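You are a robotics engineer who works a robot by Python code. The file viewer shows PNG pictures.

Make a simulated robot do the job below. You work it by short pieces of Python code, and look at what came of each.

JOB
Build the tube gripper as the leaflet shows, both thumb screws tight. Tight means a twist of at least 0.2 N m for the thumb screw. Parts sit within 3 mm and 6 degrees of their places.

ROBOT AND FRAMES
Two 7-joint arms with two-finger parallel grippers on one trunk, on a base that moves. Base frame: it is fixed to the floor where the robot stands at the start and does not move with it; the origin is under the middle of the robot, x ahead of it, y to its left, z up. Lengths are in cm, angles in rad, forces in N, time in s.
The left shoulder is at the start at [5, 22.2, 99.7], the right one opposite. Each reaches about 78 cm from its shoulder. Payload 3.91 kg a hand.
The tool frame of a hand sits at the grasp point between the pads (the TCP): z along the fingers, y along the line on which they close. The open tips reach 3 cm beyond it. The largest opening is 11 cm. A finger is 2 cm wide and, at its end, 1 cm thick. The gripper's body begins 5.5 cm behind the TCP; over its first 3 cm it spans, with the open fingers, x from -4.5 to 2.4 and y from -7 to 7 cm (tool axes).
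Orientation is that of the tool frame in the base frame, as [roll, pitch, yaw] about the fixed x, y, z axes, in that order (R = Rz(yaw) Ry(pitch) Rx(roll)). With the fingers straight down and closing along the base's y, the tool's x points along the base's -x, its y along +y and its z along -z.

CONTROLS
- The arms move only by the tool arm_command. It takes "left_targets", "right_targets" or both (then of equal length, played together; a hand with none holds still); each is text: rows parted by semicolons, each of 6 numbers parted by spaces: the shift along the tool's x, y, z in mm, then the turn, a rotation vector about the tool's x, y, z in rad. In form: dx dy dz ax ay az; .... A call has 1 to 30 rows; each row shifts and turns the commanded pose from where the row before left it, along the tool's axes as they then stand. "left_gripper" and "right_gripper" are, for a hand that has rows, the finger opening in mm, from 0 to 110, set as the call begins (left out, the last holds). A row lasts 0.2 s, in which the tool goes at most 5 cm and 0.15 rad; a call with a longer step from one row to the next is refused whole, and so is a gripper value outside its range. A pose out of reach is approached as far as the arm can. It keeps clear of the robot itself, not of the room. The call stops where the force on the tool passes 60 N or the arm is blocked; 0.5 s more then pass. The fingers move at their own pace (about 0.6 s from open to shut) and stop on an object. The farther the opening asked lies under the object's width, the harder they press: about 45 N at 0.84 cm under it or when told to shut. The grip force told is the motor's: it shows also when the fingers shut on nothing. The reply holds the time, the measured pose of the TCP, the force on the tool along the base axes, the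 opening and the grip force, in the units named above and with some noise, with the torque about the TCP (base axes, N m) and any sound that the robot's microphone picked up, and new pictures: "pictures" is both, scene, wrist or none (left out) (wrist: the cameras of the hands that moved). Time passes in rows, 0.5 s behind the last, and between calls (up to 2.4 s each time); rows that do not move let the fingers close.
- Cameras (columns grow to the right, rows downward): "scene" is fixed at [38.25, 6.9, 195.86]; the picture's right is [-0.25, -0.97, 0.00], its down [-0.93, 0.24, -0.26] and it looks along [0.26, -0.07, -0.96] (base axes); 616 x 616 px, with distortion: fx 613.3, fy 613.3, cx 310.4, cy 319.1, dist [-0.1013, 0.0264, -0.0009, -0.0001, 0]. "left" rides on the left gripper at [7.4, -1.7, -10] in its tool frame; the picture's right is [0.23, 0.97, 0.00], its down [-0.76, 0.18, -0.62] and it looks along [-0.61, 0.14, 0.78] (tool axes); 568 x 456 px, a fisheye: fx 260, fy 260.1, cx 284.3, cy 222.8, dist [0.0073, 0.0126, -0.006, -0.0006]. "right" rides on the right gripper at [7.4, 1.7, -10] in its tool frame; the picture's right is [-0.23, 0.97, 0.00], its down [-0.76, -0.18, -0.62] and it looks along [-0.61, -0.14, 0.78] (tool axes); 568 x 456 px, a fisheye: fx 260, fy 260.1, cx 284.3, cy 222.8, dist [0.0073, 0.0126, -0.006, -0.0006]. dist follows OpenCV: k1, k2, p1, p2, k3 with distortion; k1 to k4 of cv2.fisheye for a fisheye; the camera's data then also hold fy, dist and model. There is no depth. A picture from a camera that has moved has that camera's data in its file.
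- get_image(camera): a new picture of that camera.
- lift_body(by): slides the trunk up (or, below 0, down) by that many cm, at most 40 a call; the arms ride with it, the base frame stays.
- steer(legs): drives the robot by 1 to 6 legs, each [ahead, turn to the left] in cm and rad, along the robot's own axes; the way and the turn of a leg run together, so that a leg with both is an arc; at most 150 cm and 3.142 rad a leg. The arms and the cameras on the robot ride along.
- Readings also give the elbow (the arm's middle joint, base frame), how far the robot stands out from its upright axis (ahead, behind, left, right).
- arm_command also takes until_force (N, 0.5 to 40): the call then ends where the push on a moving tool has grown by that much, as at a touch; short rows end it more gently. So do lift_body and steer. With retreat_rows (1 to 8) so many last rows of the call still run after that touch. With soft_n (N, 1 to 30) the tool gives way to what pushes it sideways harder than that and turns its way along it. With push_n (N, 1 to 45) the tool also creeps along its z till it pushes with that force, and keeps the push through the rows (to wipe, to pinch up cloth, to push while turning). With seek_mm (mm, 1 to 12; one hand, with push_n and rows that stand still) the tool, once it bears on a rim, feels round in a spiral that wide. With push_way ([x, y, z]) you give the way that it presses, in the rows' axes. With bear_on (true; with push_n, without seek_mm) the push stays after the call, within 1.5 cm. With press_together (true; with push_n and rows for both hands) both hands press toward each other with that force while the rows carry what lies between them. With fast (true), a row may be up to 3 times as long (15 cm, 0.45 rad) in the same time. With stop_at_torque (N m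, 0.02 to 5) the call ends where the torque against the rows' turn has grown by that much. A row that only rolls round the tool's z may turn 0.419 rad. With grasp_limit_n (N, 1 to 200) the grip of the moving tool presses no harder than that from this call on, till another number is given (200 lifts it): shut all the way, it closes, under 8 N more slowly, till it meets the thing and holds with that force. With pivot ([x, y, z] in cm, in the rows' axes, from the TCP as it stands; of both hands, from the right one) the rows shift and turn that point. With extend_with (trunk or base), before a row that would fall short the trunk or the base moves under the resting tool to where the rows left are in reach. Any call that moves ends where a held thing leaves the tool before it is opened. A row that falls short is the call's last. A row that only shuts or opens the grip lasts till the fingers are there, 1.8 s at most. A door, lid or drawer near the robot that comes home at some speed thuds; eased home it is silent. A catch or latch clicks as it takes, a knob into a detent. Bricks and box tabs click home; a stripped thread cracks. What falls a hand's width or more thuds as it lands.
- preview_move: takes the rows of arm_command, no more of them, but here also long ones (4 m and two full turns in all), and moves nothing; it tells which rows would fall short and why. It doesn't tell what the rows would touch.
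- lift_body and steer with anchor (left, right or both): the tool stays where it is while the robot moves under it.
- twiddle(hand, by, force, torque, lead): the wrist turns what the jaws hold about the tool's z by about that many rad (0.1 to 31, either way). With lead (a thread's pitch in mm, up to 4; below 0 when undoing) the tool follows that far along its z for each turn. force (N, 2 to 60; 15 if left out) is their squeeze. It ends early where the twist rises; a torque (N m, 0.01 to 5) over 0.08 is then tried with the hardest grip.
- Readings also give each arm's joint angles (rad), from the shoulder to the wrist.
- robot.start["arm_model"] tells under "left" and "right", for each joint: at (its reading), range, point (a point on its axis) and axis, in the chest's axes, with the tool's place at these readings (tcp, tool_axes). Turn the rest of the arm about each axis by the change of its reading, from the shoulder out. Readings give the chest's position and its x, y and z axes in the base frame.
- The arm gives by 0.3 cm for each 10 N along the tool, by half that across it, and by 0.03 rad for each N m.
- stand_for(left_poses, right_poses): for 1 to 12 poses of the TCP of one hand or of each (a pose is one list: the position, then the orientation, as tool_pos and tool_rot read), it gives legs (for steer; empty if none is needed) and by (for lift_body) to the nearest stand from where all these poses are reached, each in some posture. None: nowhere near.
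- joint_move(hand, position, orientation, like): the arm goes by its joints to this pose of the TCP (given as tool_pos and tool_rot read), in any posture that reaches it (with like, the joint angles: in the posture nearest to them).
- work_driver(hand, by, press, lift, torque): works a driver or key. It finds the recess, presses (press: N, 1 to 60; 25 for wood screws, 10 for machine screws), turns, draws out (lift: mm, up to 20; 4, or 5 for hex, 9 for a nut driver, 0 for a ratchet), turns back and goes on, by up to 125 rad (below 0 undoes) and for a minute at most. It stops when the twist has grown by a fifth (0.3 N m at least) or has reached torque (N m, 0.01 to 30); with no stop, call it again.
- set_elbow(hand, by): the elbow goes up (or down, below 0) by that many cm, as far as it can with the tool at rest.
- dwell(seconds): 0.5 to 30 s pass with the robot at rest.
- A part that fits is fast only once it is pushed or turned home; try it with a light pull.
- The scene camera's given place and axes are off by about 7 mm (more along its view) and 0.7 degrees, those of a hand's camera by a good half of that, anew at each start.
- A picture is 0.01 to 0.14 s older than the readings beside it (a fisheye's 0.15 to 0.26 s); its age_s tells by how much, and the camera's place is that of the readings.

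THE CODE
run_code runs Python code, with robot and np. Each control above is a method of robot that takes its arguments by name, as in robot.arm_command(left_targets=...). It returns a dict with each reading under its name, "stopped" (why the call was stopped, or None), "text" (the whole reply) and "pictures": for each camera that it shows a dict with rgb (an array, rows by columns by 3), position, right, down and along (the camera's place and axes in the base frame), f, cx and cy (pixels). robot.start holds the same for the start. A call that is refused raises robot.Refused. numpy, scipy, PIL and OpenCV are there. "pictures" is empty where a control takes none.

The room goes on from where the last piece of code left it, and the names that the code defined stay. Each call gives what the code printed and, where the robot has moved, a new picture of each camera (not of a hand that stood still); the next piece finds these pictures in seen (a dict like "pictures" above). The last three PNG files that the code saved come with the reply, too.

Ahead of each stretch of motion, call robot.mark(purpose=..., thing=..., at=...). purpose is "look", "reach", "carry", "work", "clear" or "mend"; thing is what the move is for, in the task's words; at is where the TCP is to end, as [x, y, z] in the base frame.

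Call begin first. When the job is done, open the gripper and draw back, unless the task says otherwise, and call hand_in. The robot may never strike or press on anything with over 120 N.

Request:
begin()

```text
The code runs in /workdir/runs/start0.
time_s: 0.0
left_tool_pos: [33.36, 22.85, 118.19]
left_tool_rot: [3.141, 0.0, -3.142]
left_contact_force: [0.0, -0.5, -0.1]
left_wrist_torque: [0.01, 0.0, 0.03]
left_grip_width: 11.0
left_gripper_force: 0.0
left_joint angles: [-0.215, 2.56, 0.86, 1.426, 2.555, -1.963, 0.635]
left_elbow: [11.48, 37.33, 124.48]
right_tool_pos: [39.1, -10.06, 116.69]
right_tool_rot: [-3.141, 0.0, 3.139]
right_contact_force: [0.1, 0.4, 0.4]
right_wrist_torque: [-0.01, 0.01, 0.01]
right_grip_width: 11.0
right_gripper_force: 0.1
right_joint angles: [2.478, 0.328, -1.742, 1.171, -0.801, 2.011, -2.196]
right_elbow: [22.92, -29.92, 122.24]
trunk travel left (down, up): [-23.9, 24.3]
robot x, y, heading: [0.06, 0.0, -0.0]
stands out: [43.8, 29.3, 44.8, 36.8]
chest position: [0.08, -0.08, 99.78]
chest axes: [[1.0, 0.0, 0.0], [0.0, 1.0, 0.0], [0.0, 0.0, 1.0]]
at 0 s; pictures: scene, right, left
```

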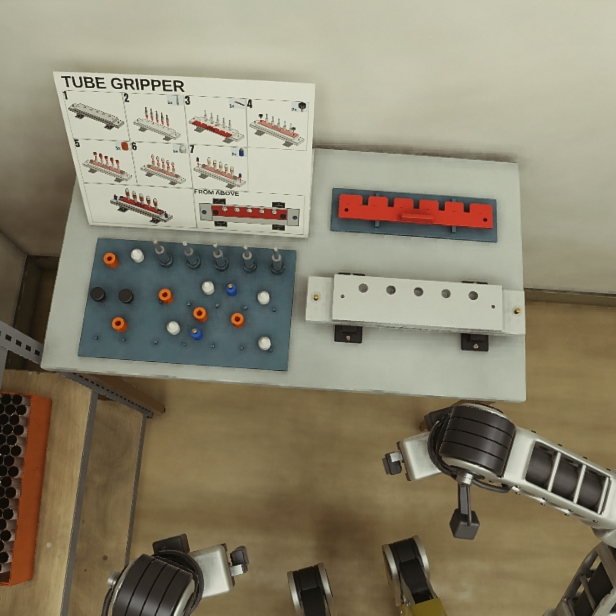

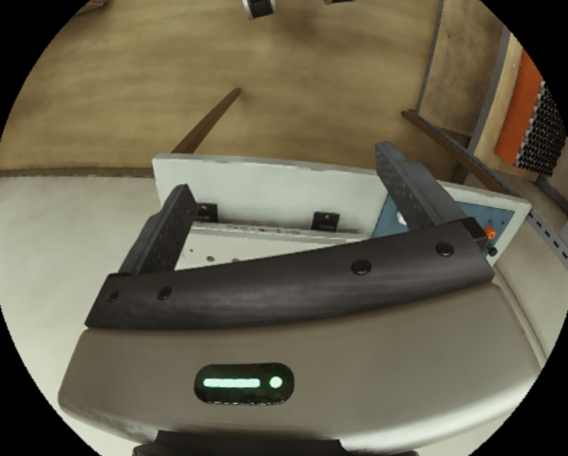

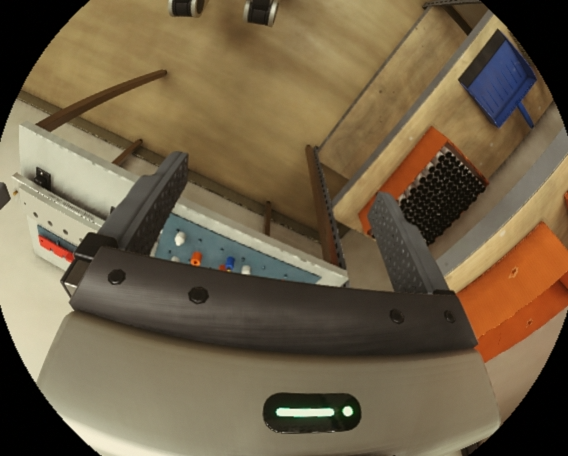

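```python
from PIL import Image
import cv2, json
st=robot.start
print(st.keys())
for k,v in st.items():
    if k not in('pictures',): print(k, v)
p=st['pictures']['scene']
print({k:v for k,v in p.items() if k!='rgb'})
def crop(img,x0,y0,x1,y1,s,name):
    im=Image.fromarray(img[y0:y1,x0:x1]).resize(((x1-x0)*s,(y1-y0)*s),Image.LANCZOS); im.save(name)
crop(p['rgb'],45,60,325,245,5,'a.png')
crop(p['rgb'],70,230,310,380,6,'b.png')
crop(p['rgb'],295,175,535,365,6,'c.png')
```

```text
dict_keys(['stopped', 'text', 'time_s', 'left_tool_pos', 'left_tool_rot', 'left_contact_force', 'left_wrist_torque', 'left_grip_width', 'left_gripper_force', 'left_joint angles', 'left_elbow', 'right_tool_pos', 'right_tool_rot', 'right_contact_force', 'right_wrist_torque', 'right_grip_width', 'right_gripper_force', 'right_joint angles', 'right_elbow', 'trunk travel left (down, up)', 'robot x, y, heading', 'stands out', 'chest position', 'chest axes', 'pictures', 'arm_model'])
stopped None
text time_s: 0.0
left_tool_pos: [33.36, 22.85, 118.19]
left_tool_rot: [3.141, 0.0, -3.142]
left_contact_force: [0.0, -0.5, -0.1]
left_wrist_torque: [0.01, 0.0, 0.03]
left_grip_width: 11.0
left_gripper_force: 0.0
left_joint angles: [-0.215, 2.56, 0.86, 1.426, 2.555, -1.963, 0.635]
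left_elbow: [11.48, 37.33, 124.48]
right_tool_pos: [39.1, -10.06, 116.69]
right_tool_rot: [-3.141, 0.0, 3.139]
right_contact_force: [0.1, 0.4, 0.4]
right_wrist_torque: [-0.01, 0.01, 0.01]
right_grip_width: 11.0
right_gripper_force: 0.1
right_joint angles: [2.478, 0.328, -1.742, 1.171, -0.801, 2.011, -2.196]
right_elbow: [22.92, -29.92, 122.24]
trunk travel left (down, up): [-23.9, 24.3]
robot x, y, heading: [0.06, 0.0, -0.0]
stands out: [43.8, 29.3, 44.8, 36.8]
chest position: [0.08, -0.08, 99.78]
chest axes: [[1.0, 0.0, 0.0], [0.0, 1.0, 0.0], [0.0, 0.0, 1.0]]
time_s 0.0
left_tool_pos [33.36, 22.85, 118.19]
left_tool_rot [3.141, 0.0, -3.142]
left_contact_force [0.0, -0.5, -0.1]
left_wrist_torque [0.01, 0.0, 0.03]
left_grip_width 11.0
left_gripper_force 0.0
left_joint angles [-0.215, 2.56, 0.86, 1.426, 2.555, -1.963, 0.635]
left_elbow [11.48, 37.33, 124.48]
right_tool_pos [39.1, -10.06, 116.69]
right_tool_rot [-3.141, 0.0, 3.139]
right_contact_force [0.1, 0.4, 0.4]
right_wrist_torque [-0.01, 0.01, 0.01]
right_grip_width 11.0
right_gripper_force 0.1
right_joint angles [2.478, 0.328, -1.742, 1.171, -0.801, 2.011, -2.196]
right_elbow [22.92, -29.92, 122.24]
trunk travel left (down, up) [-23.9, 24.3]
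robot x, y, heading [0.06, 0.0, -0.0]
stands out [43.8, 29.3, 44.8, 36.8]
chest position [0.08, -0.08, 99.78]
chest axes [[1.0, 0.0, 0.0], [0.0, 1.0, 0.0], [0.0, 0.0, 1.0]]
arm_model {'left': {'at': [-0.2145, 2.55987, 0.86115, 1.42593, 2.55481, -1.96402, 0.63547], 'range': [[-1.15192, 2.96706], [-0.40143, 2.56563], [-2.56563, 2.56563], [0.03491, 2.51327], [-2.86234, 2.86234], [-2.00713, 2.00713], [-3.00197, 3.00197]], 'point': [[5.0, 15.78, 0.0], [5.0, 22.22, 0.0], [6.59, 27.13, 7.29], [11.74, 37.31, 24.83], [18.74, 33.53, 29.91], [33.3, 22.8, 37.42], [33.3, 22.8, 31.92]], 'axis': [[0.0, -1.0, 0.0], [0.9771, 0.0, -0.2129], [-0.1779, -0.5494, -0.8164], [0.665, 0.5444, -0.5113], [-0.7434, 0.5479, -0.3835], [-0.5932, -0.805, -0.0001], [-0.0004, 0.0002, 1.0]], 'slides': [False, False, False, False, False, False, False], 'tcp': [33.31, 22.79, 18.42], 'tool_axes': [[-1.0, -0.0004, -0.0004], [-0.0004, 1.0, -0.0002], [0.0004, -0.0002, -1.0]]}, 'right': {'at': [2.47907, 0.32865, -1.74114, 1.17059, -0.80076, 2.00992, -2.19545], 'range': [[-1.15192, 2.96706], [-0.40143, 2.56563], [-2.56563, 2.56563], [0.03491, 2.51327], [-2.86234, 2.86234], [-2.00713, 2.00713], [-3.00197, 3.00197]], 'point': [[5.0, -15.78, 0.0], [5.0, -22.22, 0.0], [10.2, -25.11, 6.66], [22.98, -29.97, 22.5], [28.68, -24.53, 27.69], [39.07, -10.17, 36.02], [39.07, -10.17, 30.52]], 'axis': [[0.0, -1.0, 0.0], [0.7885, 0.0, -0.6151], [0.5821, -0.3228, 0.7462], [-0.7434, 0.1604, 0.6493], [0.5301, 0.7333, 0.4258], [-0.8103, 0.586, -0.0003], [0.0006, 0.0004, -1.0]], 'slides': [False, False, False, False, False, False, False], 'tcp': [39.08, -10.16, 17.02], 'tool_axes': [[-1.0, 0.0014, -0.0006], [0.0014, 1.0, 0.0004], [0.0006, 0.0004, -1.0]]}}
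{'position': array([ 38.25,   6.9 , 195.86]), 'right': array([-0.2502, -0.9682,  0.    ]), 'down': array([-0.9338,  0.2413, -0.264 ]), 'along': array([ 0.2556, -0.0661, -0.9645]), 'f': 613.3, 'cx': 310.4, 'cy': 319.1, 'fy': 613.3, 'dist': array([-1.013e-01,  2.640e-02, -9.000e-04, -1.000e-04,  0.000e+00]), 'model': 'radial', 'age_s': 0.137}
at 0 s; pictures: a.png, b.png, c.png
```

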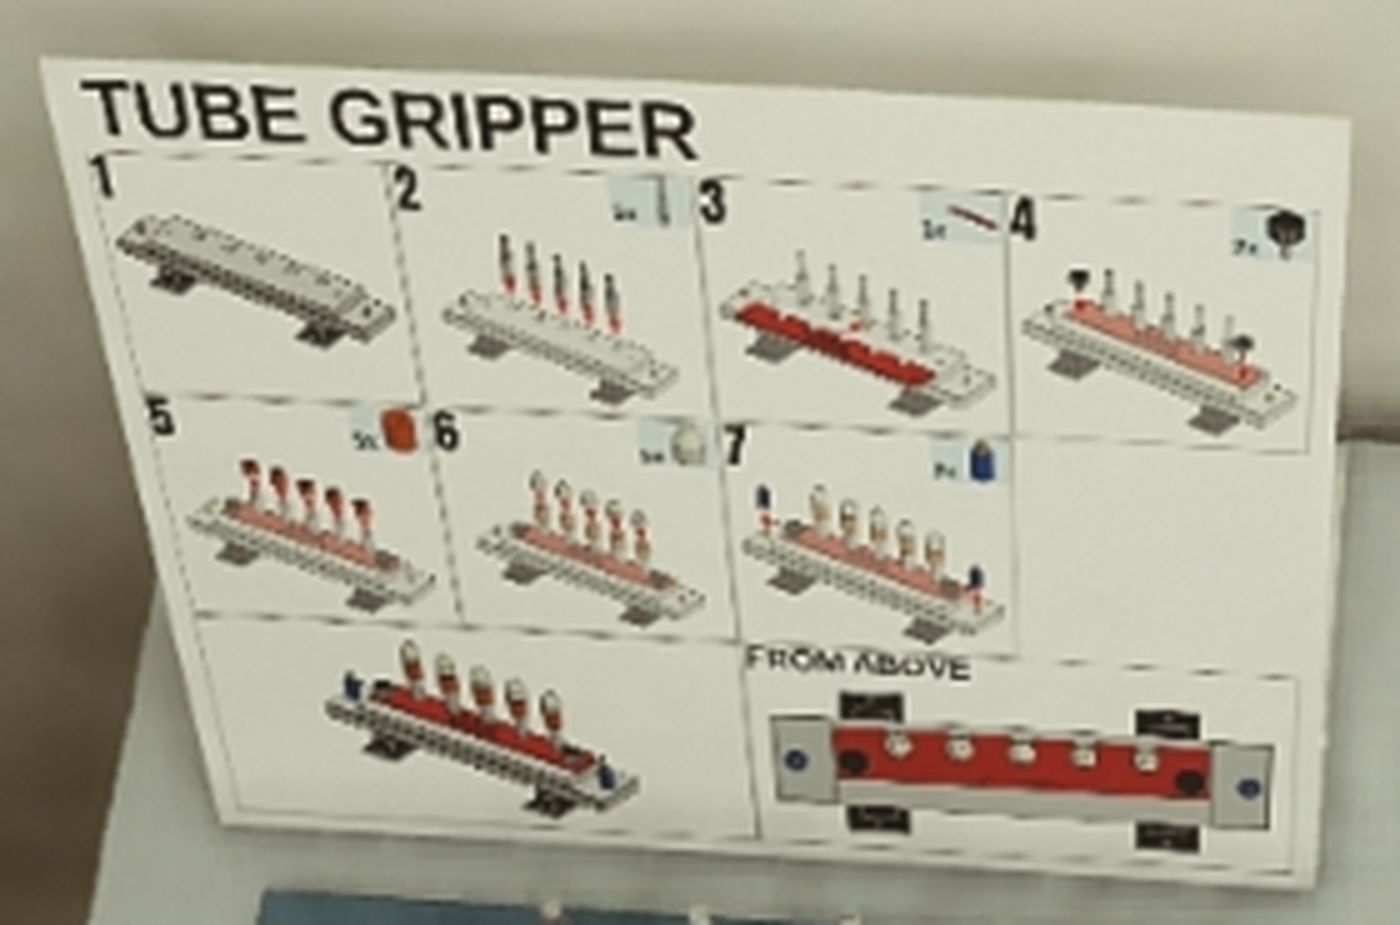

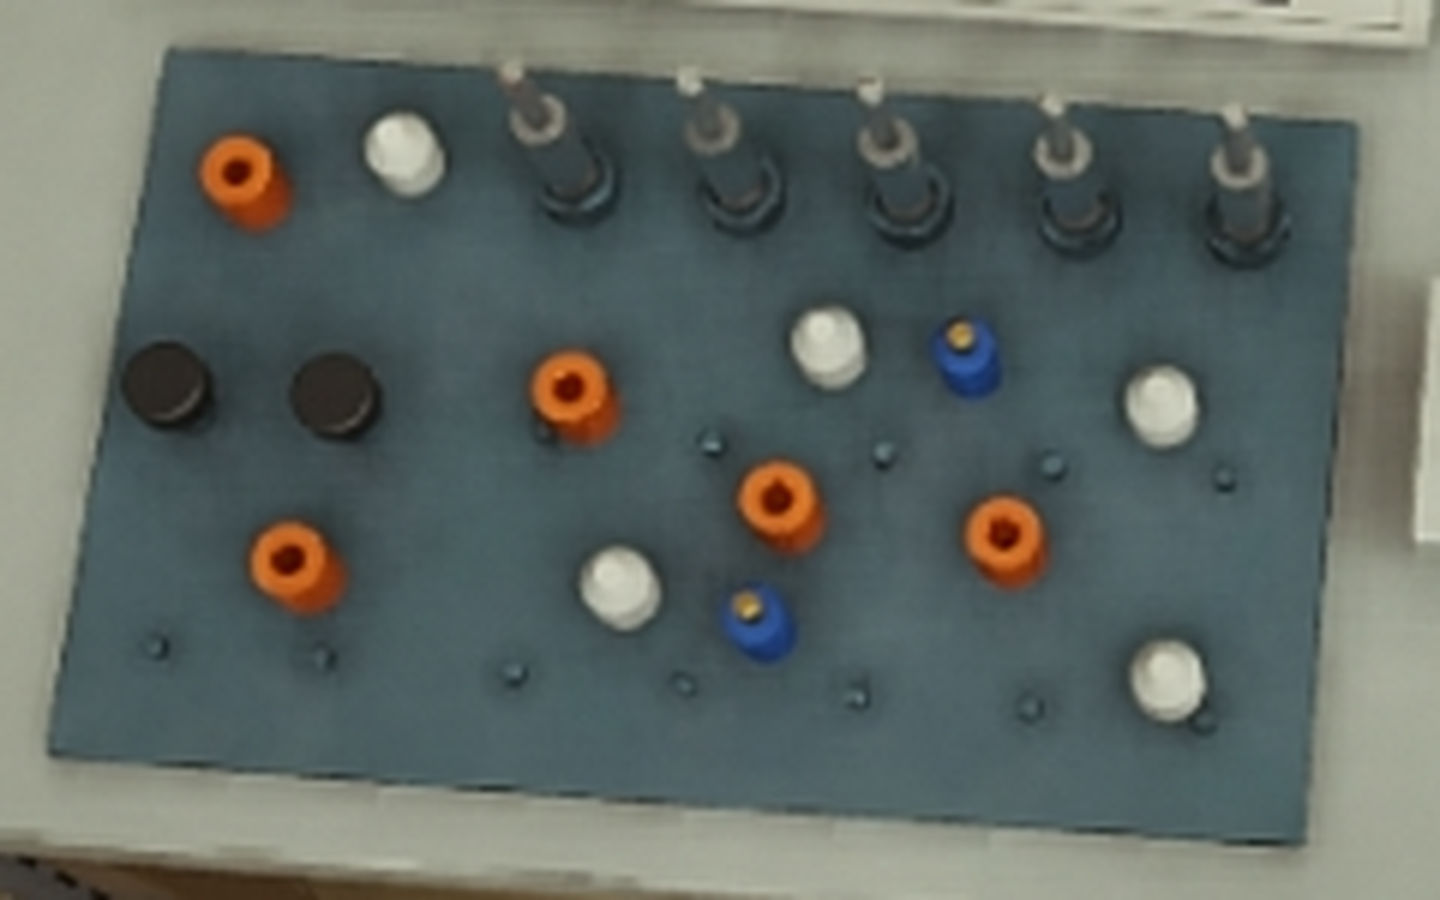

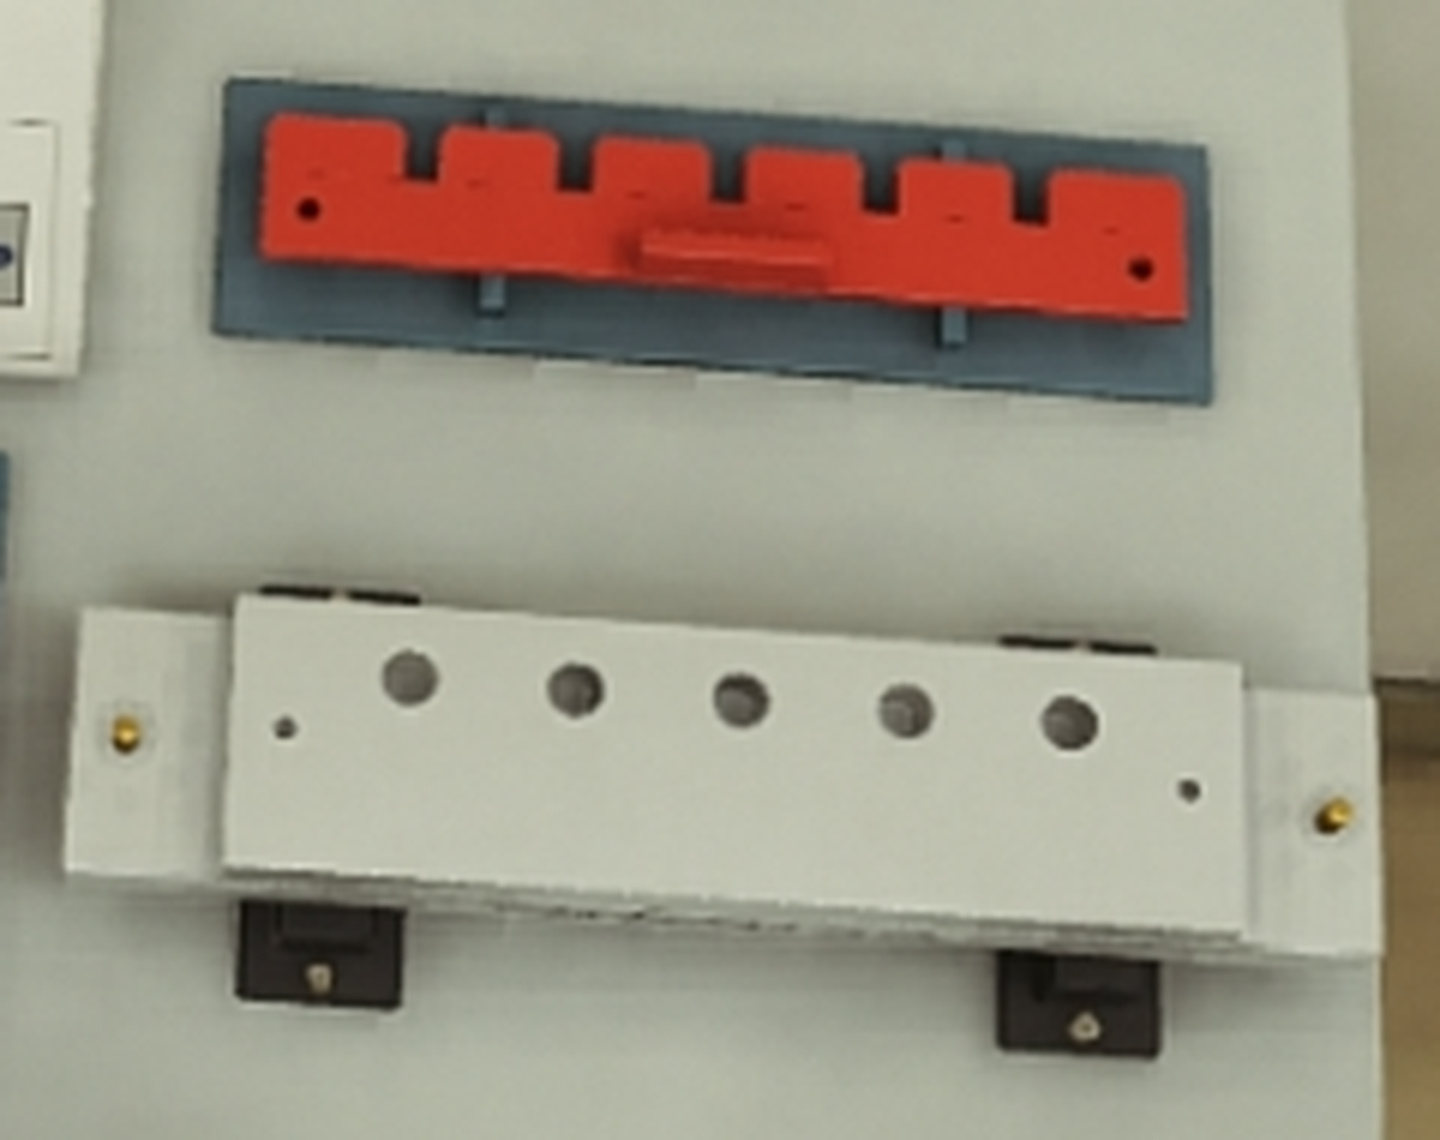

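```python
from scipy.spatial.transform import Rotation as Rot
def avg(cam,n=8):
    ps=[robot.get_image(camera=cam) for i in range(n)]
    return ps
r=robot.get_image(camera='scene')
print(r.keys() if isinstance(r,dict) else type(r))
print(r.get('text'))
```

```text
dict_keys(['stopped', 'text', 'taken', 'pictures'])
taken
at 0 s; pictures: none, as the robot has not moved
```

```python
def grab(cam,n=1):
    ps=[robot.get_image(camera=cam)['pictures'][cam] for i in range(n)]
    p=dict(ps[-1]); p['rgb']=np.mean([q['rgb'].astype(float) for q in ps],0).round().astype(np.uint8)
    return p
S0=grab('scene',12)
def crop(img,x0,y0,x1,y1,s,name,grid=0):
    if isinstance(img,dict): img=img['rgb']
    x0=max(0,int(x0));y0=max(0,int(y0));x1=min(img.shape[1],int(x1));y1=min(img.shape[0],int(y1))
    im=cv2.resize(img[y0:y1,x0:x1],None,fx=s,fy=s,interpolation=cv2.INTER_CUBIC)
    if grid:
        for x in range((x0//grid+1)*grid,x1,grid):
            X=int((x-x0+0.5)*s); cv2.line(im,(X,0),(X,8),(255,0,255),1); cv2.putText(im,str(x),(X-12,20),0,0.4,(255,0,255),1)
        for y in range((y0//grid+1)*grid,y1,grid):
            Y=int((y-y0+0.5)*s); cv2.line(im,(0,Y),(8,Y),(255,0,255),1); cv2.putText(im,str(y),(10,Y+4),0,0.4,(255,0,255),1)
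    Image.fromarray(im).save(name); return im
crop(S0,55,85,190,190,10,'a.png')
crop(S0,180,88,315,195,10,'b.png')
crop(S0,100,180,315,240,7,'c.png')
```

```text
at 0 s; pictures: a.png, b.png, c.png
```

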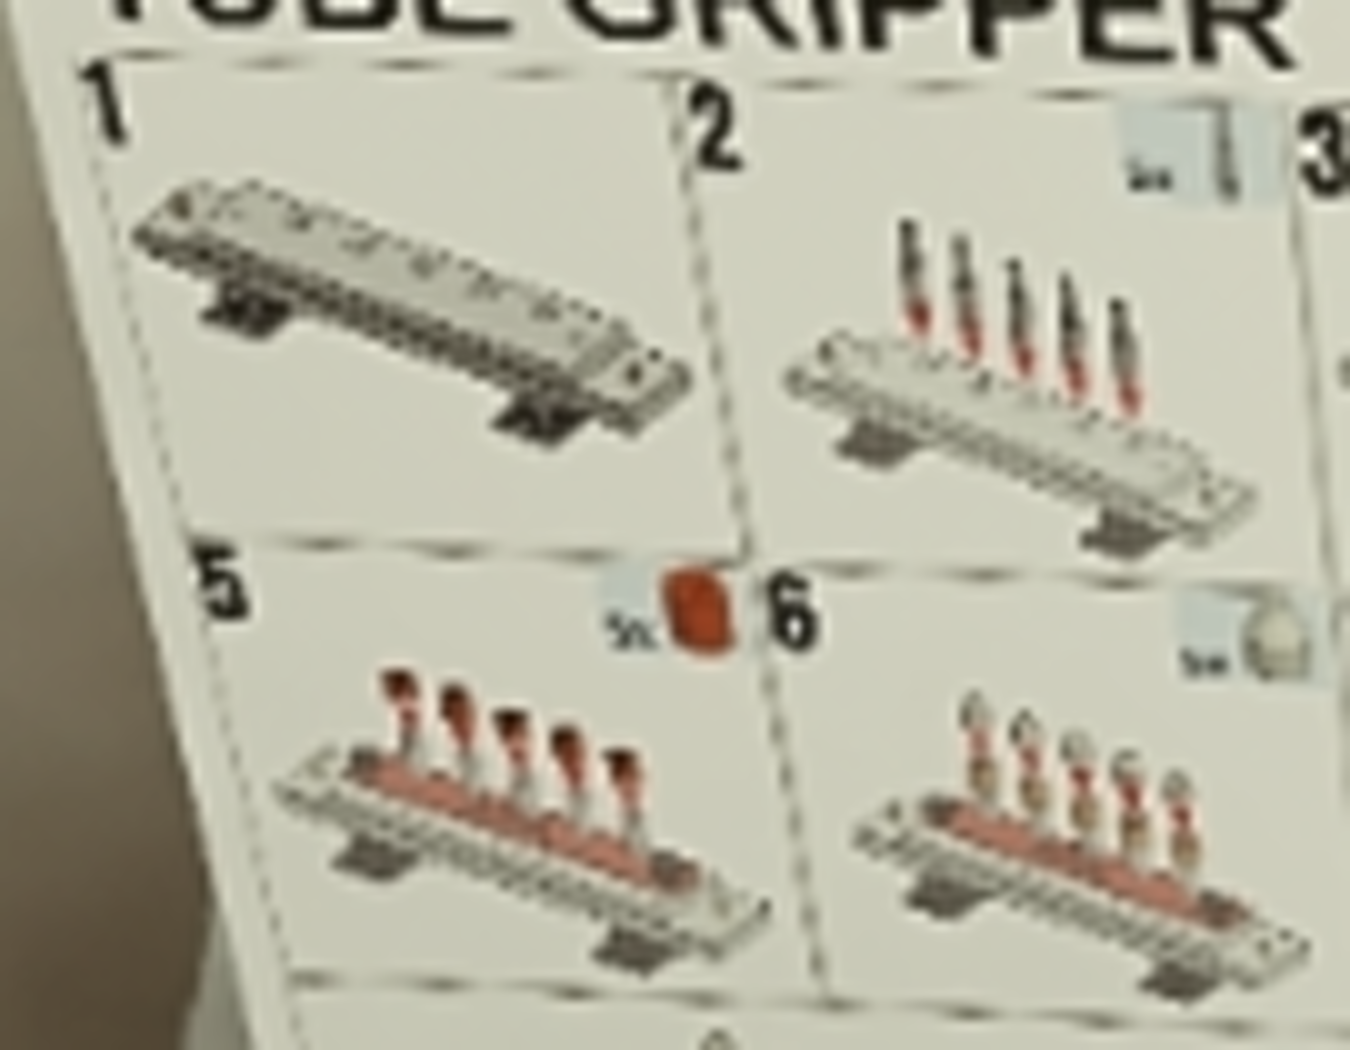

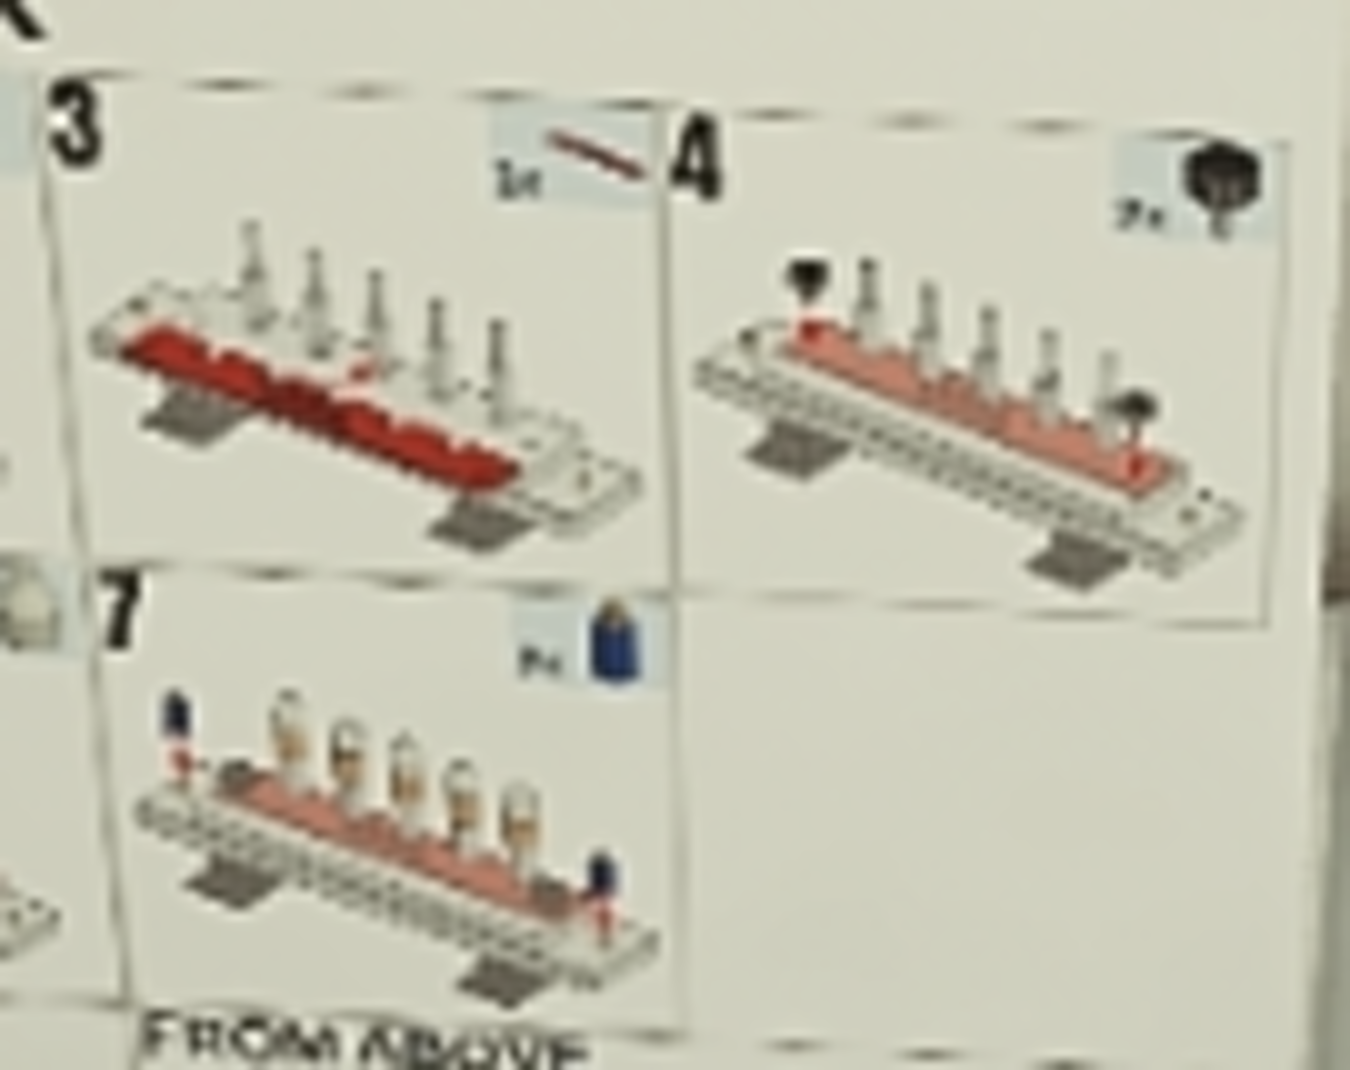

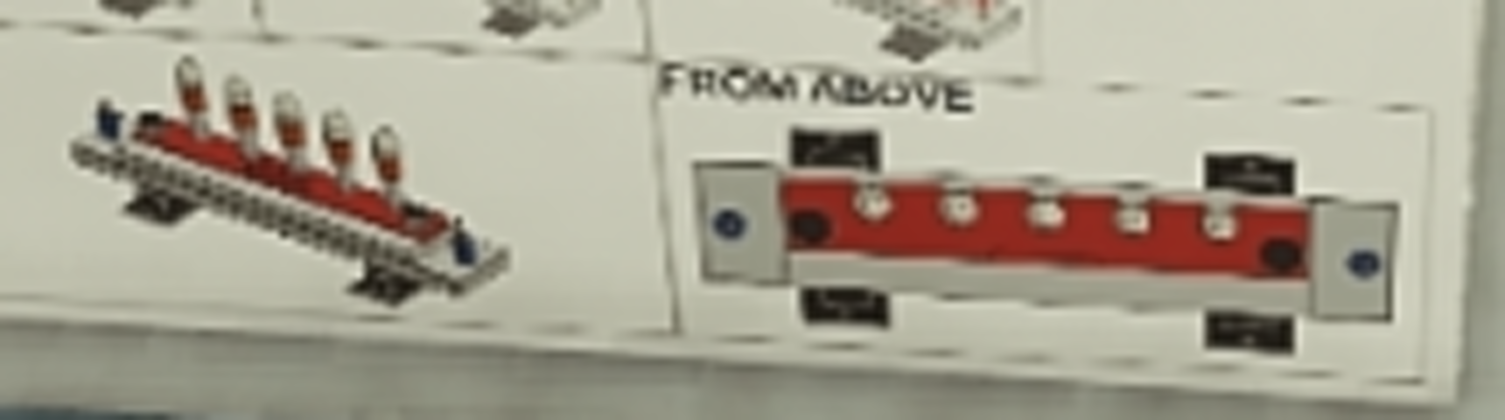

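```python
def ray(p,u,v):
    K=np.array([[p['f'],0,p['cx']],[0,p['fy'],p['cy']],[0,0,1]]); pt=np.array([[[u,v]]],float)
    if p['model']=='radial':
        x,y=cv2.undistortPointsIter(pt,K,np.array(p['dist']),None,None,(3,50,1e-10))[0,0]; d=np.array([x,y,1.])
    else:
        xd=(u-p['cx'])/p['f']; yd=(v-p['cy'])/p['fy']; td=np.hypot(xd,yd); t=td; k=p['dist']
        for i in range(20): t=td/(1+k[0]*t**2+k[1]*t**4+k[2]*t**6+k[3]*t**8)
        d=np.array([np.sin(t)*xd/max(td,1e-12),np.sin(t)*yd/max(td,1e-12),np.cos(t)])
    w=d[0]*np.array(p['right'])+d[1]*np.array(p['down'])+d[2]*np.array(p['along'])
    return np.array(p['position'],float), w/np.linalg.norm(w)
def proj(p,P):
    P=np.asarray(P,float); one=P.ndim==1; P=P.reshape(-1,3)
    d=P-np.array(p['position']); X=d@np.array(p['right']);Y=d@np.array(p['down']);Z=d@np.array(p['along']); k=p['dist']
    if p['model']=='radial':
        x=X/Z;y=Y/Z;r2=x*x+y*y; s=1+k[0]*r2+k[1]*r2*r2+k[4]*r2**3
        xd=x*s+2*k[2]*x*y+k[3]*(r2+2*x*x); yd=y*s+k[2]*(r2+2*y*y)+2*k[3]*x*y
    else:
        r=np.hypot(X,Y); t=np.arctan2(r,Z); td=t*(1+k[0]*t**2+k[1]*t**4+k[2]*t**6+k[3]*t**8); xd=td*X/np.maximum(r,1e-12); yd=td*Y/np.maximum(r,1e-12)
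    o=np.stack([p['f']*xd+p['cx'],p['fy']*yd+p['cy']],1)
    return o[0] if one else o
def onz(p,u,v,z):
    o,d=ray(p,u,v); return o+d*(z-o[2])/d[2]
def tri(*obs):
    A=np.zeros((3,3));b=np.zeros(3); rs=[ray(*o) for o in obs]
    for o,d in rs:
        M=np.eye(3)-np.outer(d,d);A+=M;b+=M@o
    X=np.linalg.solve(A,b)
    return X,[float(np.linalg.norm(np.cross(X-o,d))) for o,d in rs]
L0=grab('left',6);R0=grab('right',6)
print({k:v for k,v in L0.items() if k!='rgb'});print({k:v for k,v in R0.items() if k!='rgb'})
crop(L0,0,110,360,300,4,'a.png',20)
crop(R0,140,140,540,290,4,'b.png',20)
crop(S0,30,130,545,410,3,'c.png',20)
np.set_printoptions(precision=2,suppress=True,linewidth=160)
```

```text
{'position': array([ 25.85,  21.12, 128.06]), 'right': array([-2.286e-01,  9.736e-01,  1.000e-04]), 'down': array([0.7615, 0.1787, 0.6231]), 'along': array([ 0.6065,  0.1425, -0.7822]), 'f': 260.0, 'cx': 284.3, 'cy': 222.8, 'fy': 260.1, 'dist': array([ 0.0073,  0.0126, -0.006 , -0.0006]), 'model': 'fisheye', 'age_s': 0.24}
{'position': array([ 31.62,  -8.36, 126.69]), 'right': array([ 2.277e-01,  9.737e-01, -5.000e-04]), 'down': array([ 0.7614, -0.1777,  0.6235]), 'along': array([ 0.6071, -0.1423, -0.7818]), 'f': 260.0, 'cx': 284.3, 'cy': 222.8, 'fy': 260.1, 'dist': array([ 0.0073,  0.0126, -0.006 , -0.0006]), 'model': 'fisheye', 'age_s': 0.204}
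at 0 s; pictures: a.png, b.png, c.png
```

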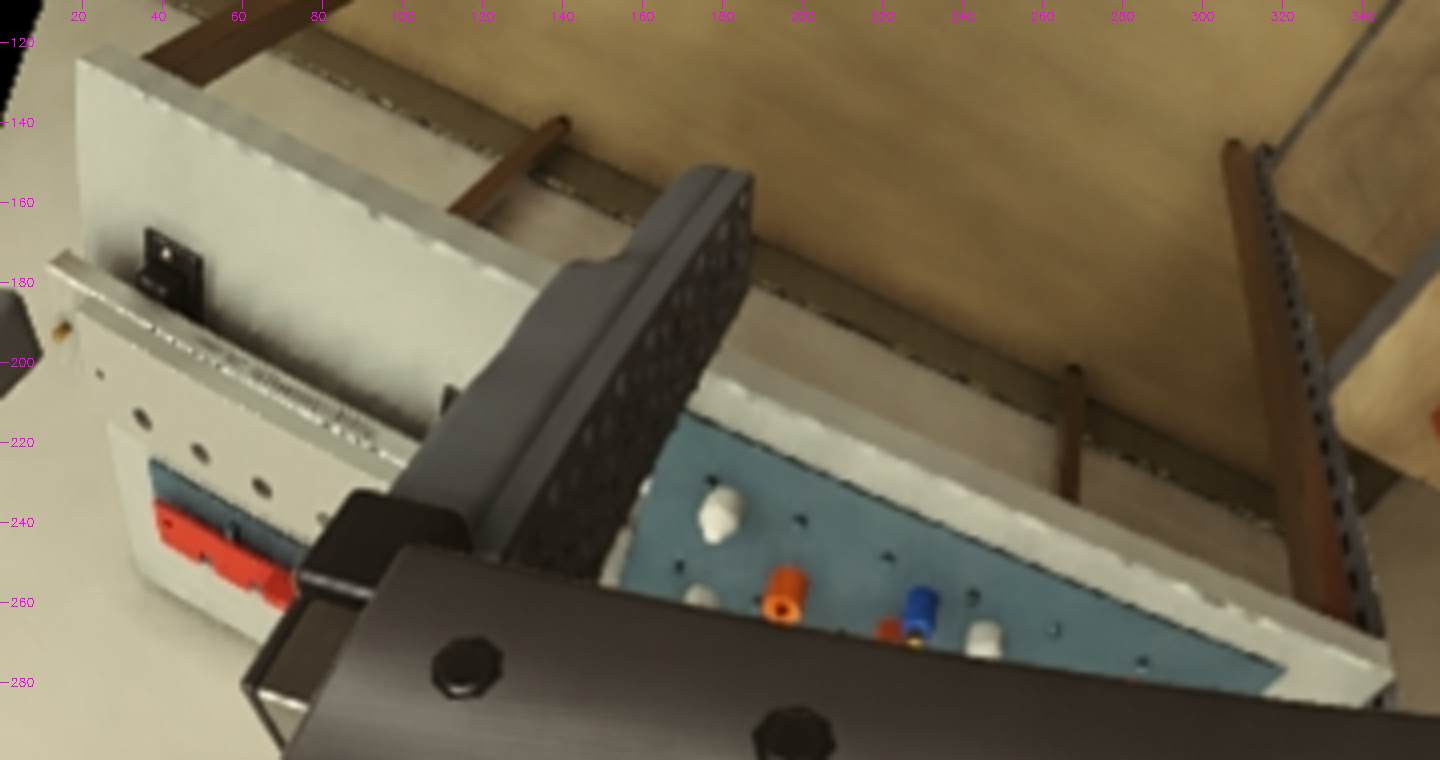

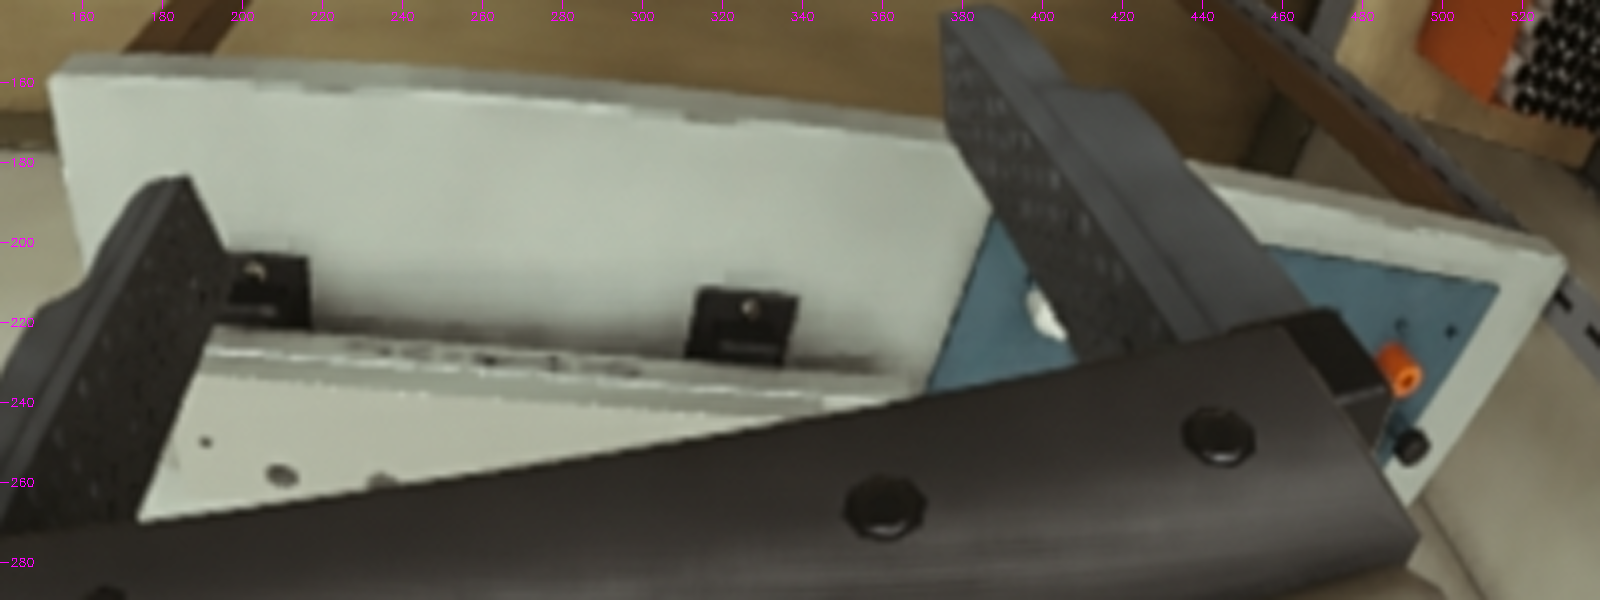

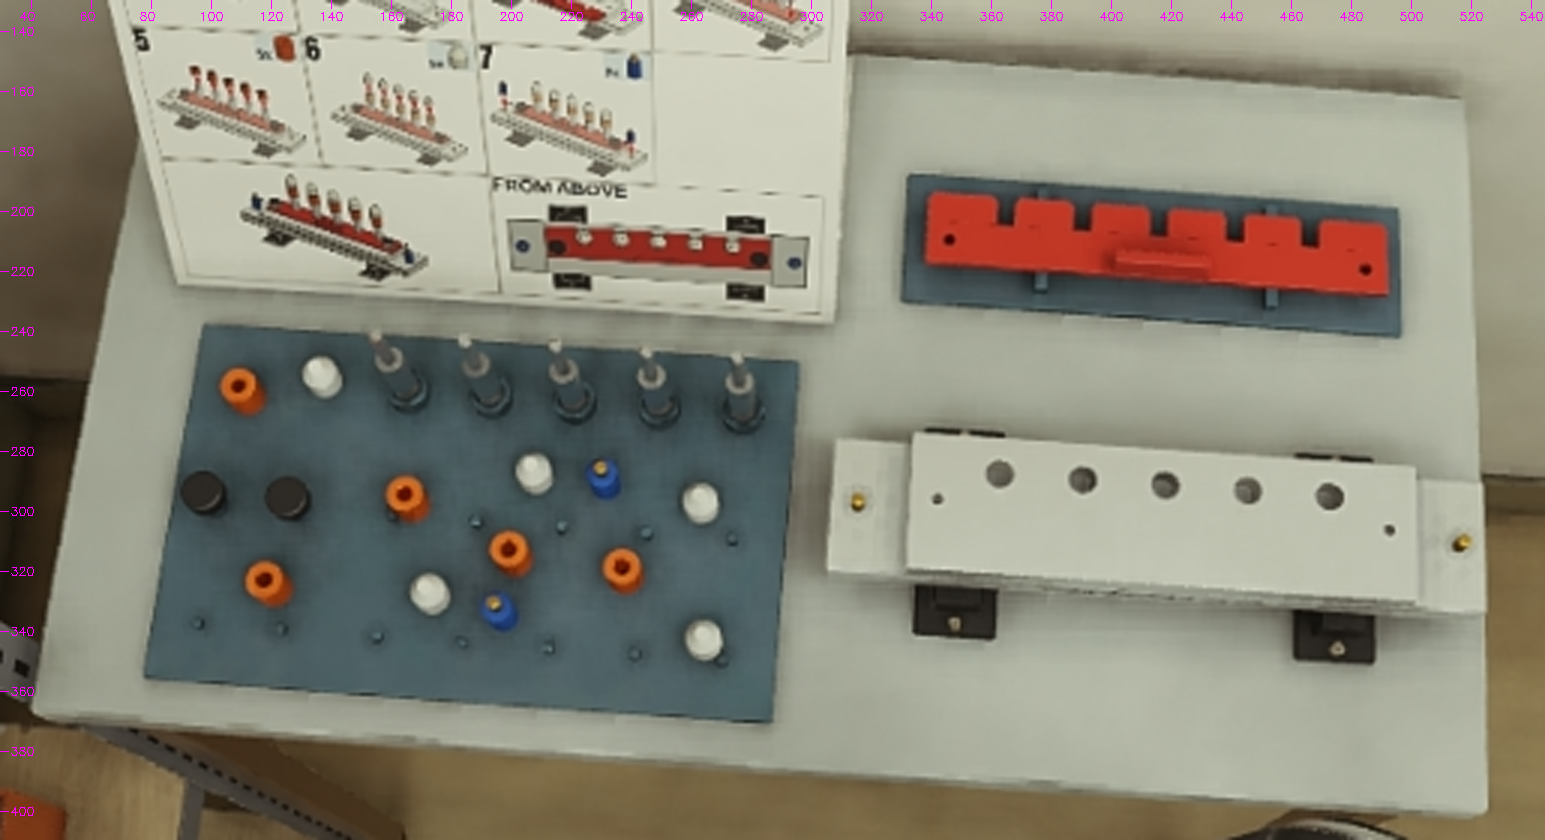

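```python
def T(name,*o):
    X,e=tri(*o); print(name,X,np.round(e,2)); return X
T('table corner R',(S0,525,399),(L0,19,124.5),(R0,152,158.5))
T('table corner L',(S0,41,365),(L0,347,279),(R0,530.5,205))
T('bolt R',(S0,475.3,345.7),(L0,40.8,172.5),(R0,203,207))
T('bolt L',(S0,347.7,337.3),(R0,327,216))
T('screwhole R',(S0,492.7,306.2),(L0,24.2,203),(R0,190.7,249.7))
T('hole5',(S0,472.8,295),(L0,34.8,214),(R0,209.7,258.2))
T('hole4',(S0,445.5,293),(L0,49.3,222.5))
T('hole3',(S0,418,291.2),(L0,64.7,231.3))
T('mat corner',(S0,78,355),(L0,320.5,276.5),(R0,514,211))
T('sleeve top',(S0,236.8,318.5),(L0,194.5,261.5))
T('sleeve top',(S0,117.6,322.8),(R0,491,234.2))
T('thumb',(S0,97,293),(R0,492.5,251))
T('plate hole',(S0,484.7,219.2),(L0,41,240))
T('stud tip',(S0,517,310),(L0,14,193))
```

```text
table corner R [ 42.69 -33.79  88.79] [0.27 0.28 0.53]
table corner L [71.47 48.83 86.89] [0.91 0.65 0.35]
bolt R [ 54.01 -28.18  89.5 ] [0.5  0.15 0.55]
bolt L [62.09 -6.72 87.5 ] [0.5 0.5]
screwhole R [ 59.19 -31.66  94.73] [0.45 0.33 0.65]
hole5 [ 62.03 -29.04  94.57] [0.52 0.27 0.64]
hole4 [ 63.54 -23.97  95.  ] [0.16 0.16]
hole3 [ 65.03 -19.43  95.02] [0.18 0.18]
mat corner [71.38 41.51 87.49] [0.91 0.59 0.34]
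sleeve top [69.04 11.86 91.65] [0.48 0.48]
sleeve top [74.92 33.26 89.47] [0.56 0.56]
thumb [81.35 35.97 89.78] [0.53 0.53]
plate hole [ 76.48 -37.02  90.91] [0.27 0.27]
stud tip [ 57.64 -35.32  94.46] [0.07 0.07]
at 0 s; pictures: none, as the robot has not moved
```

```python
from scipy.optimize import least_squares
def adj(p,d):  # d: shift (cam axes, cm) and rotvec (cam axes)
    M=np.stack([p['right'],p['down'],p['along']],1); q=dict(p)
    q['position']=np.array(p['position'])+M@d[:3]; M2=M@Rot.from_rotvec(d[3:]).as_matrix()
    q['right'],q['down'],q['along']=M2.T; return q
pts={'tcR':[(0,525,399),(1,19,124.5),(2,152,158.5)],'tcL':[(0,41,365),(1,347,279),(2,530.5,205)],
'boltR':[(0,475.3,345.7),(1,40.8,172.5),(2,203,207)],'boltL':[(0,347.7,337.3),(2,327,216)],
'sR':[(0,492.7,306.2),(1,24.2,203),(2,190.7,249.7)],'h5':[(0,472.8,295),(1,34.8,214),(2,209.7,258.2)],
'h4':[(0,445.5,293),(1,49.3,222.5)],'h3':[(0,418,291.2),(1,64.7,231.3)],'mc':[(0,78,355),(1,320.5,276.5),(2,514,211)],
'sl1':[(0,236.8,318.5),(1,194.5,261.5)],'sl2':[(0,117.6,322.8),(2,491,234.2)],'th':[(0,97,293),(2,492.5,251)],'ph':[(0,484.7,219.2),(1,41,240)],'st':[(0,517,310),(1,14,193)],
'n1':[(0,95.8,337.3),(2,502,222)],'n2':[(0,123.6,339.3),(1,285,274.7),(2,489.7,220.6)],'n3':[(0,155.3,341.8),(1,263,266.8)],'n4':[(0,183.5,343.8),(1,242.5,258.6)],'n5':[(0,212.3,345.6),(1,221.4,248.5)],'n6':[(0,241.3,347.5),(1,199.5,239.5)]}
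cams=[S0,L0,R0]; names=list(pts)
X0=np.array([tri(*[(cams[c],u,v) for c,u,v in pts[n]])[0] for n in names])
def res(x):
    cs=[adj(cams[i],x[6*i:6*i+6]) for i in range(3)]; X=x[18:].reshape(-1,3); r=[]
    for n,P in zip(names,X):
        for c,u,v in pts[n]: r+=list((proj(cs[c],P)-[u,v])/0.6)
    r+=list(x[:6]/[.5,.5,.8,.008,.008,.008]); r+=list(x[6:12]/[.25,.25,.3,.005,.005,.005]); r+=list(x[12:18]/[.25,.25,.3,.005,.005,.005])
    Z=dict(zip(names,X[:,2]))
    for a,b in [('tcR','tcL'),('boltR','boltL'),('h5','h4'),('h5','h3'),('h5','sR'),('sl1','sl2'),('n1','n2'),('n2','n3'),('n3','n4'),('n4','n5'),('n5','n6')]: r.append((Z[a]-Z[b])/0.03)
    return np.array(r)
s=least_squares(res,np.r_[np.zeros(18),X0.ravel()],loss='soft_l1')
print(s.cost); print(s.x[:18].reshape(3,6)*[1,1,1,57.3,57.3,57.3])
X=dict(zip(names,s.x[18:].reshape(-1,3)))
for n in names: print(n,X[n])
Sa=adj(S0,s.x[:6])
d=X['tcL']-X['tcR']; phi=np.arctan2(-d[0],d[1]); print(np.degrees(phi))
def tf(P): 
    P=np.asarray(P,float); c,s_=np.cos(phi),np.sin(phi); return np.array([P[0]*c+P[1]*s_,-P[0]*s_+P[1]*c,P[2]])
def ft(P):
    c,s_=np.cos(phi),np.sin(phi); return np.array([P[0]*c-P[1]*s_,P[0]*s_+P[1]*c,P[2]])
for n in names: print(n,tf(X[n]))
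```

```text
5.97038668948984
[[ 0.09 -0.12  0.4   0.14  0.48  0.2 ]
 [ 0.08 -0.14 -0.08 -0.01  0.06  0.31]
 [ 0.01  0.14  0.04 -0.08  0.16 -0.09]]
tcR [ 42.97 -35.04  87.43]
tcL [71.16 48.04 87.43]
boltR [ 54.45 -29.08  88.51]
boltL [61.83 -7.14 88.5 ]
sR [ 59.6  -32.53  93.99]
h5 [ 62.41 -29.78  93.98]
h4 [ 63.97 -25.17  93.98]
h3 [ 65.52 -20.57  93.98]
mc [71.16 40.89 87.87]
sl1 [69.73 11.23 90.55]
sl2 [74.37 32.09 90.54]
th [80.75 34.78 90.77]
ph [ 77.13 -38.52  89.7 ]
st [ 57.95 -36.75  93.34]
n1 [73.42 36.99 88.42]
n2 [71.76 32.11 88.42]
n3 [69.87 26.57 88.42]
n4 [68.23 21.68 88.42]
n5 [66.51 16.74 88.42]
n6 [64.89 11.79 88.41]
-18.748128442049918
tcR [ 51.95 -19.37  87.43]
tcL [51.95 68.37 87.43]
boltR [ 60.91 -10.04  88.51]
boltL [60.84 13.11 88.5 ]
sR [ 66.89 -11.65  93.99]
h5 [68.67 -8.14 93.98]
h4 [68.67 -3.28 93.98]
h3 [68.65  1.57 93.98]
mc [54.24 61.59 87.87]
sl1 [62.42 33.05 90.55]
sl2 [60.11 54.29 90.54]
th [65.29 58.89 90.77]
ph [ 85.41 -11.68  89.7 ]
st [ 66.69 -16.18  93.34]
n1 [57.64 58.63 88.42]
n2 [57.63 53.47 88.42]
n3 [57.63 47.62 88.42]
n4 [57.65 42.46 88.42]
n5 [57.6  37.23 88.42]
n6 [57.66 32.02 88.41]
at 0 s; pictures: none, as the robot has not moved
```

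```python
def M(name,u,v,z): P=tf(onz(Sa,u,v,z)); print(name,P); return P
for i,(u,v) in enumerate([(363,287.5),(390.5,289.3),(418,291.2),(445.5,293),(472.8,295)]): M('hole%d'%i,u,v,94)
M('sL',342,296,94);M('sR',492.7,306.2,94)
M('studL',315.5,296.5,93.5);M('studR',517,310,93.5)
for n,u,v in [('blk',334,274),('blk',332,319),('blk',501.5,285),('blk',501.5,330)]: M(n,u,v,94)
for i,(u,v) in enumerate([(165.8,260),(193.3,261.5),(221,263.3),(249.5,265.3),(277,267)]): M('pinbase%d'%i,u,v,88.8)
for z in (92,93,94,95,96):
  for i,(u,v) in [(0,(155,241.5)),(4,(275.3,249))]: M('pintop%d'%i,u,v,z)
for u,v in [(109.2,258.3),(164.5,294.3),(199.2,312.5),(236.8,318.5),(117.6,322.8)]: M('sleeve',u,v,90.6)
for u,v in [(136.8,255),(207.5,287),(263.2,297),(173,327.3),(264.2,342.8)]: M('cap',u,v,89.3)
for u,v in [(230,285.5),(194.3,330.6)]: M('blue',u,v,91)
for u,v in [(97,293),(125.3,295.2)]: M('thumb',u,v,90.8)
for u,v in [(338.5,194),(338,217),(492,204.5),(492.5,228),(346,209.3),(484.7,219.2)]: M('plate',u,v,89.7)
for u,v in [(401.5,213),(432,215),(401.5,216.5),(432,218.5)]: M('handle',u,v,91.5)
for u,v in [(89,224),(307.5,237)]: M('leaflet bottom',u,v,87.5)
for z in (95,100,105,110,115):
  for u,v in [(53,71),(315,83.5)]: M('leaflet top',u,v,z)
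M('table back',517,162,87.4)
crop(S0,140,232,295,282,9,'a.png',10)
```

```text
hole0 [68.63 11.2  94.  ]
hole1 [68.64  6.38 94.  ]
hole2 [68.65  1.55 94.  ]
hole3 [68.67 -3.29 94.  ]
hole4 [68.65 -8.13 94.  ]
sL [66.81 14.77 94.  ]
sR [ 66.85 -11.65  94.  ]
studL [66.55 19.36 93.5 ]
studR [ 66.62 -16.14  93.5 ]
blk [70.75 16.39 94.  ]
blk [62.55 16.26 94.  ]
blk [ 70.88 -13.28  94.  ]
blk [ 62.65 -13.15  94.  ]
pinbase0 [73.2  47.68 88.8 ]
pinbase1 [73.25 42.5  88.8 ]
pinbase2 [73.25 37.3  88.8 ]
pinbase3 [73.22 31.98 88.8 ]
pinbase4 [73.25 26.87 88.8 ]
pintop0 [75.47 49.29 92.  ]
pintop4 [75.51 27.23 92.  ]
pintop0 [75.08 49.   93.  ]
pintop4 [75.11 27.14 93.  ]
pintop0 [74.68 48.7  94.  ]
pintop4 [74.71 27.06 94.  ]
pintop0 [74.28 48.41 95.  ]
pintop4 [74.31 26.98 95.  ]
pintop0 [73.88 48.11 96.  ]
pintop4 [73.91 26.9  96.  ]
sleeve [72.17 57.77 90.6 ]
sleeve [65.97 46.54 90.6 ]
sleeve [63.03 39.87 90.6 ]
sleeve [62.4  33.05 90.6 ]
sleeve [60.09 54.29 90.6 ]
cap [73.64 53.13 89.3 ]
cap [68.31 39.18 89.3 ]
cap [67.12 28.85 89.3 ]
cap [60.3  44.53 89.3 ]
cap [58.63 27.91 89.3 ]
blue [68.33 34.84 91.  ]
blue [59.55 40.27 91.  ]
thumb [65.3  58.86 90.8 ]
thumb [65.25 53.6  90.8 ]
plate [88.51 16.37 89.7 ]
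plate [83.72 16.2  89.7 ]
plate [ 88.64 -13.14  89.7 ]
plate [ 83.73 -13.14  89.7 ]
plate [85.42 14.78 89.7 ]
plate [ 85.43 -11.66  89.7 ]
handle [84.58  4.5  91.5 ]
handle [84.62 -1.21 91.5 ]
handle [83.87  4.48 91.5 ]
handle [83.91 -1.22 91.5 ]
leaflet bottom [80.06 64.06 87.5 ]
leaflet bottom [80.18 21.7  87.5 ]
leaflet top [109.19  74.27  95.  ]
leaflet top [109.17  22.31  95.  ]
leaflet top [105.46  71.51 100.  ]
leaflet top [105.45  22.13 100.  ]
leaflet top [101.73  68.75 105.  ]
leaflet top [101.72  21.95 105.  ]
leaflet top [ 98.    65.99 110.  ]
leaflet top [ 97.99  21.78 110.  ]
leaflet top [ 94.27  63.22 115.  ]
leaflet top [ 94.26  21.6  115.  ]
table back [ 99.72 -19.16  87.4 ]
at 0 s; pictures: a.png
```

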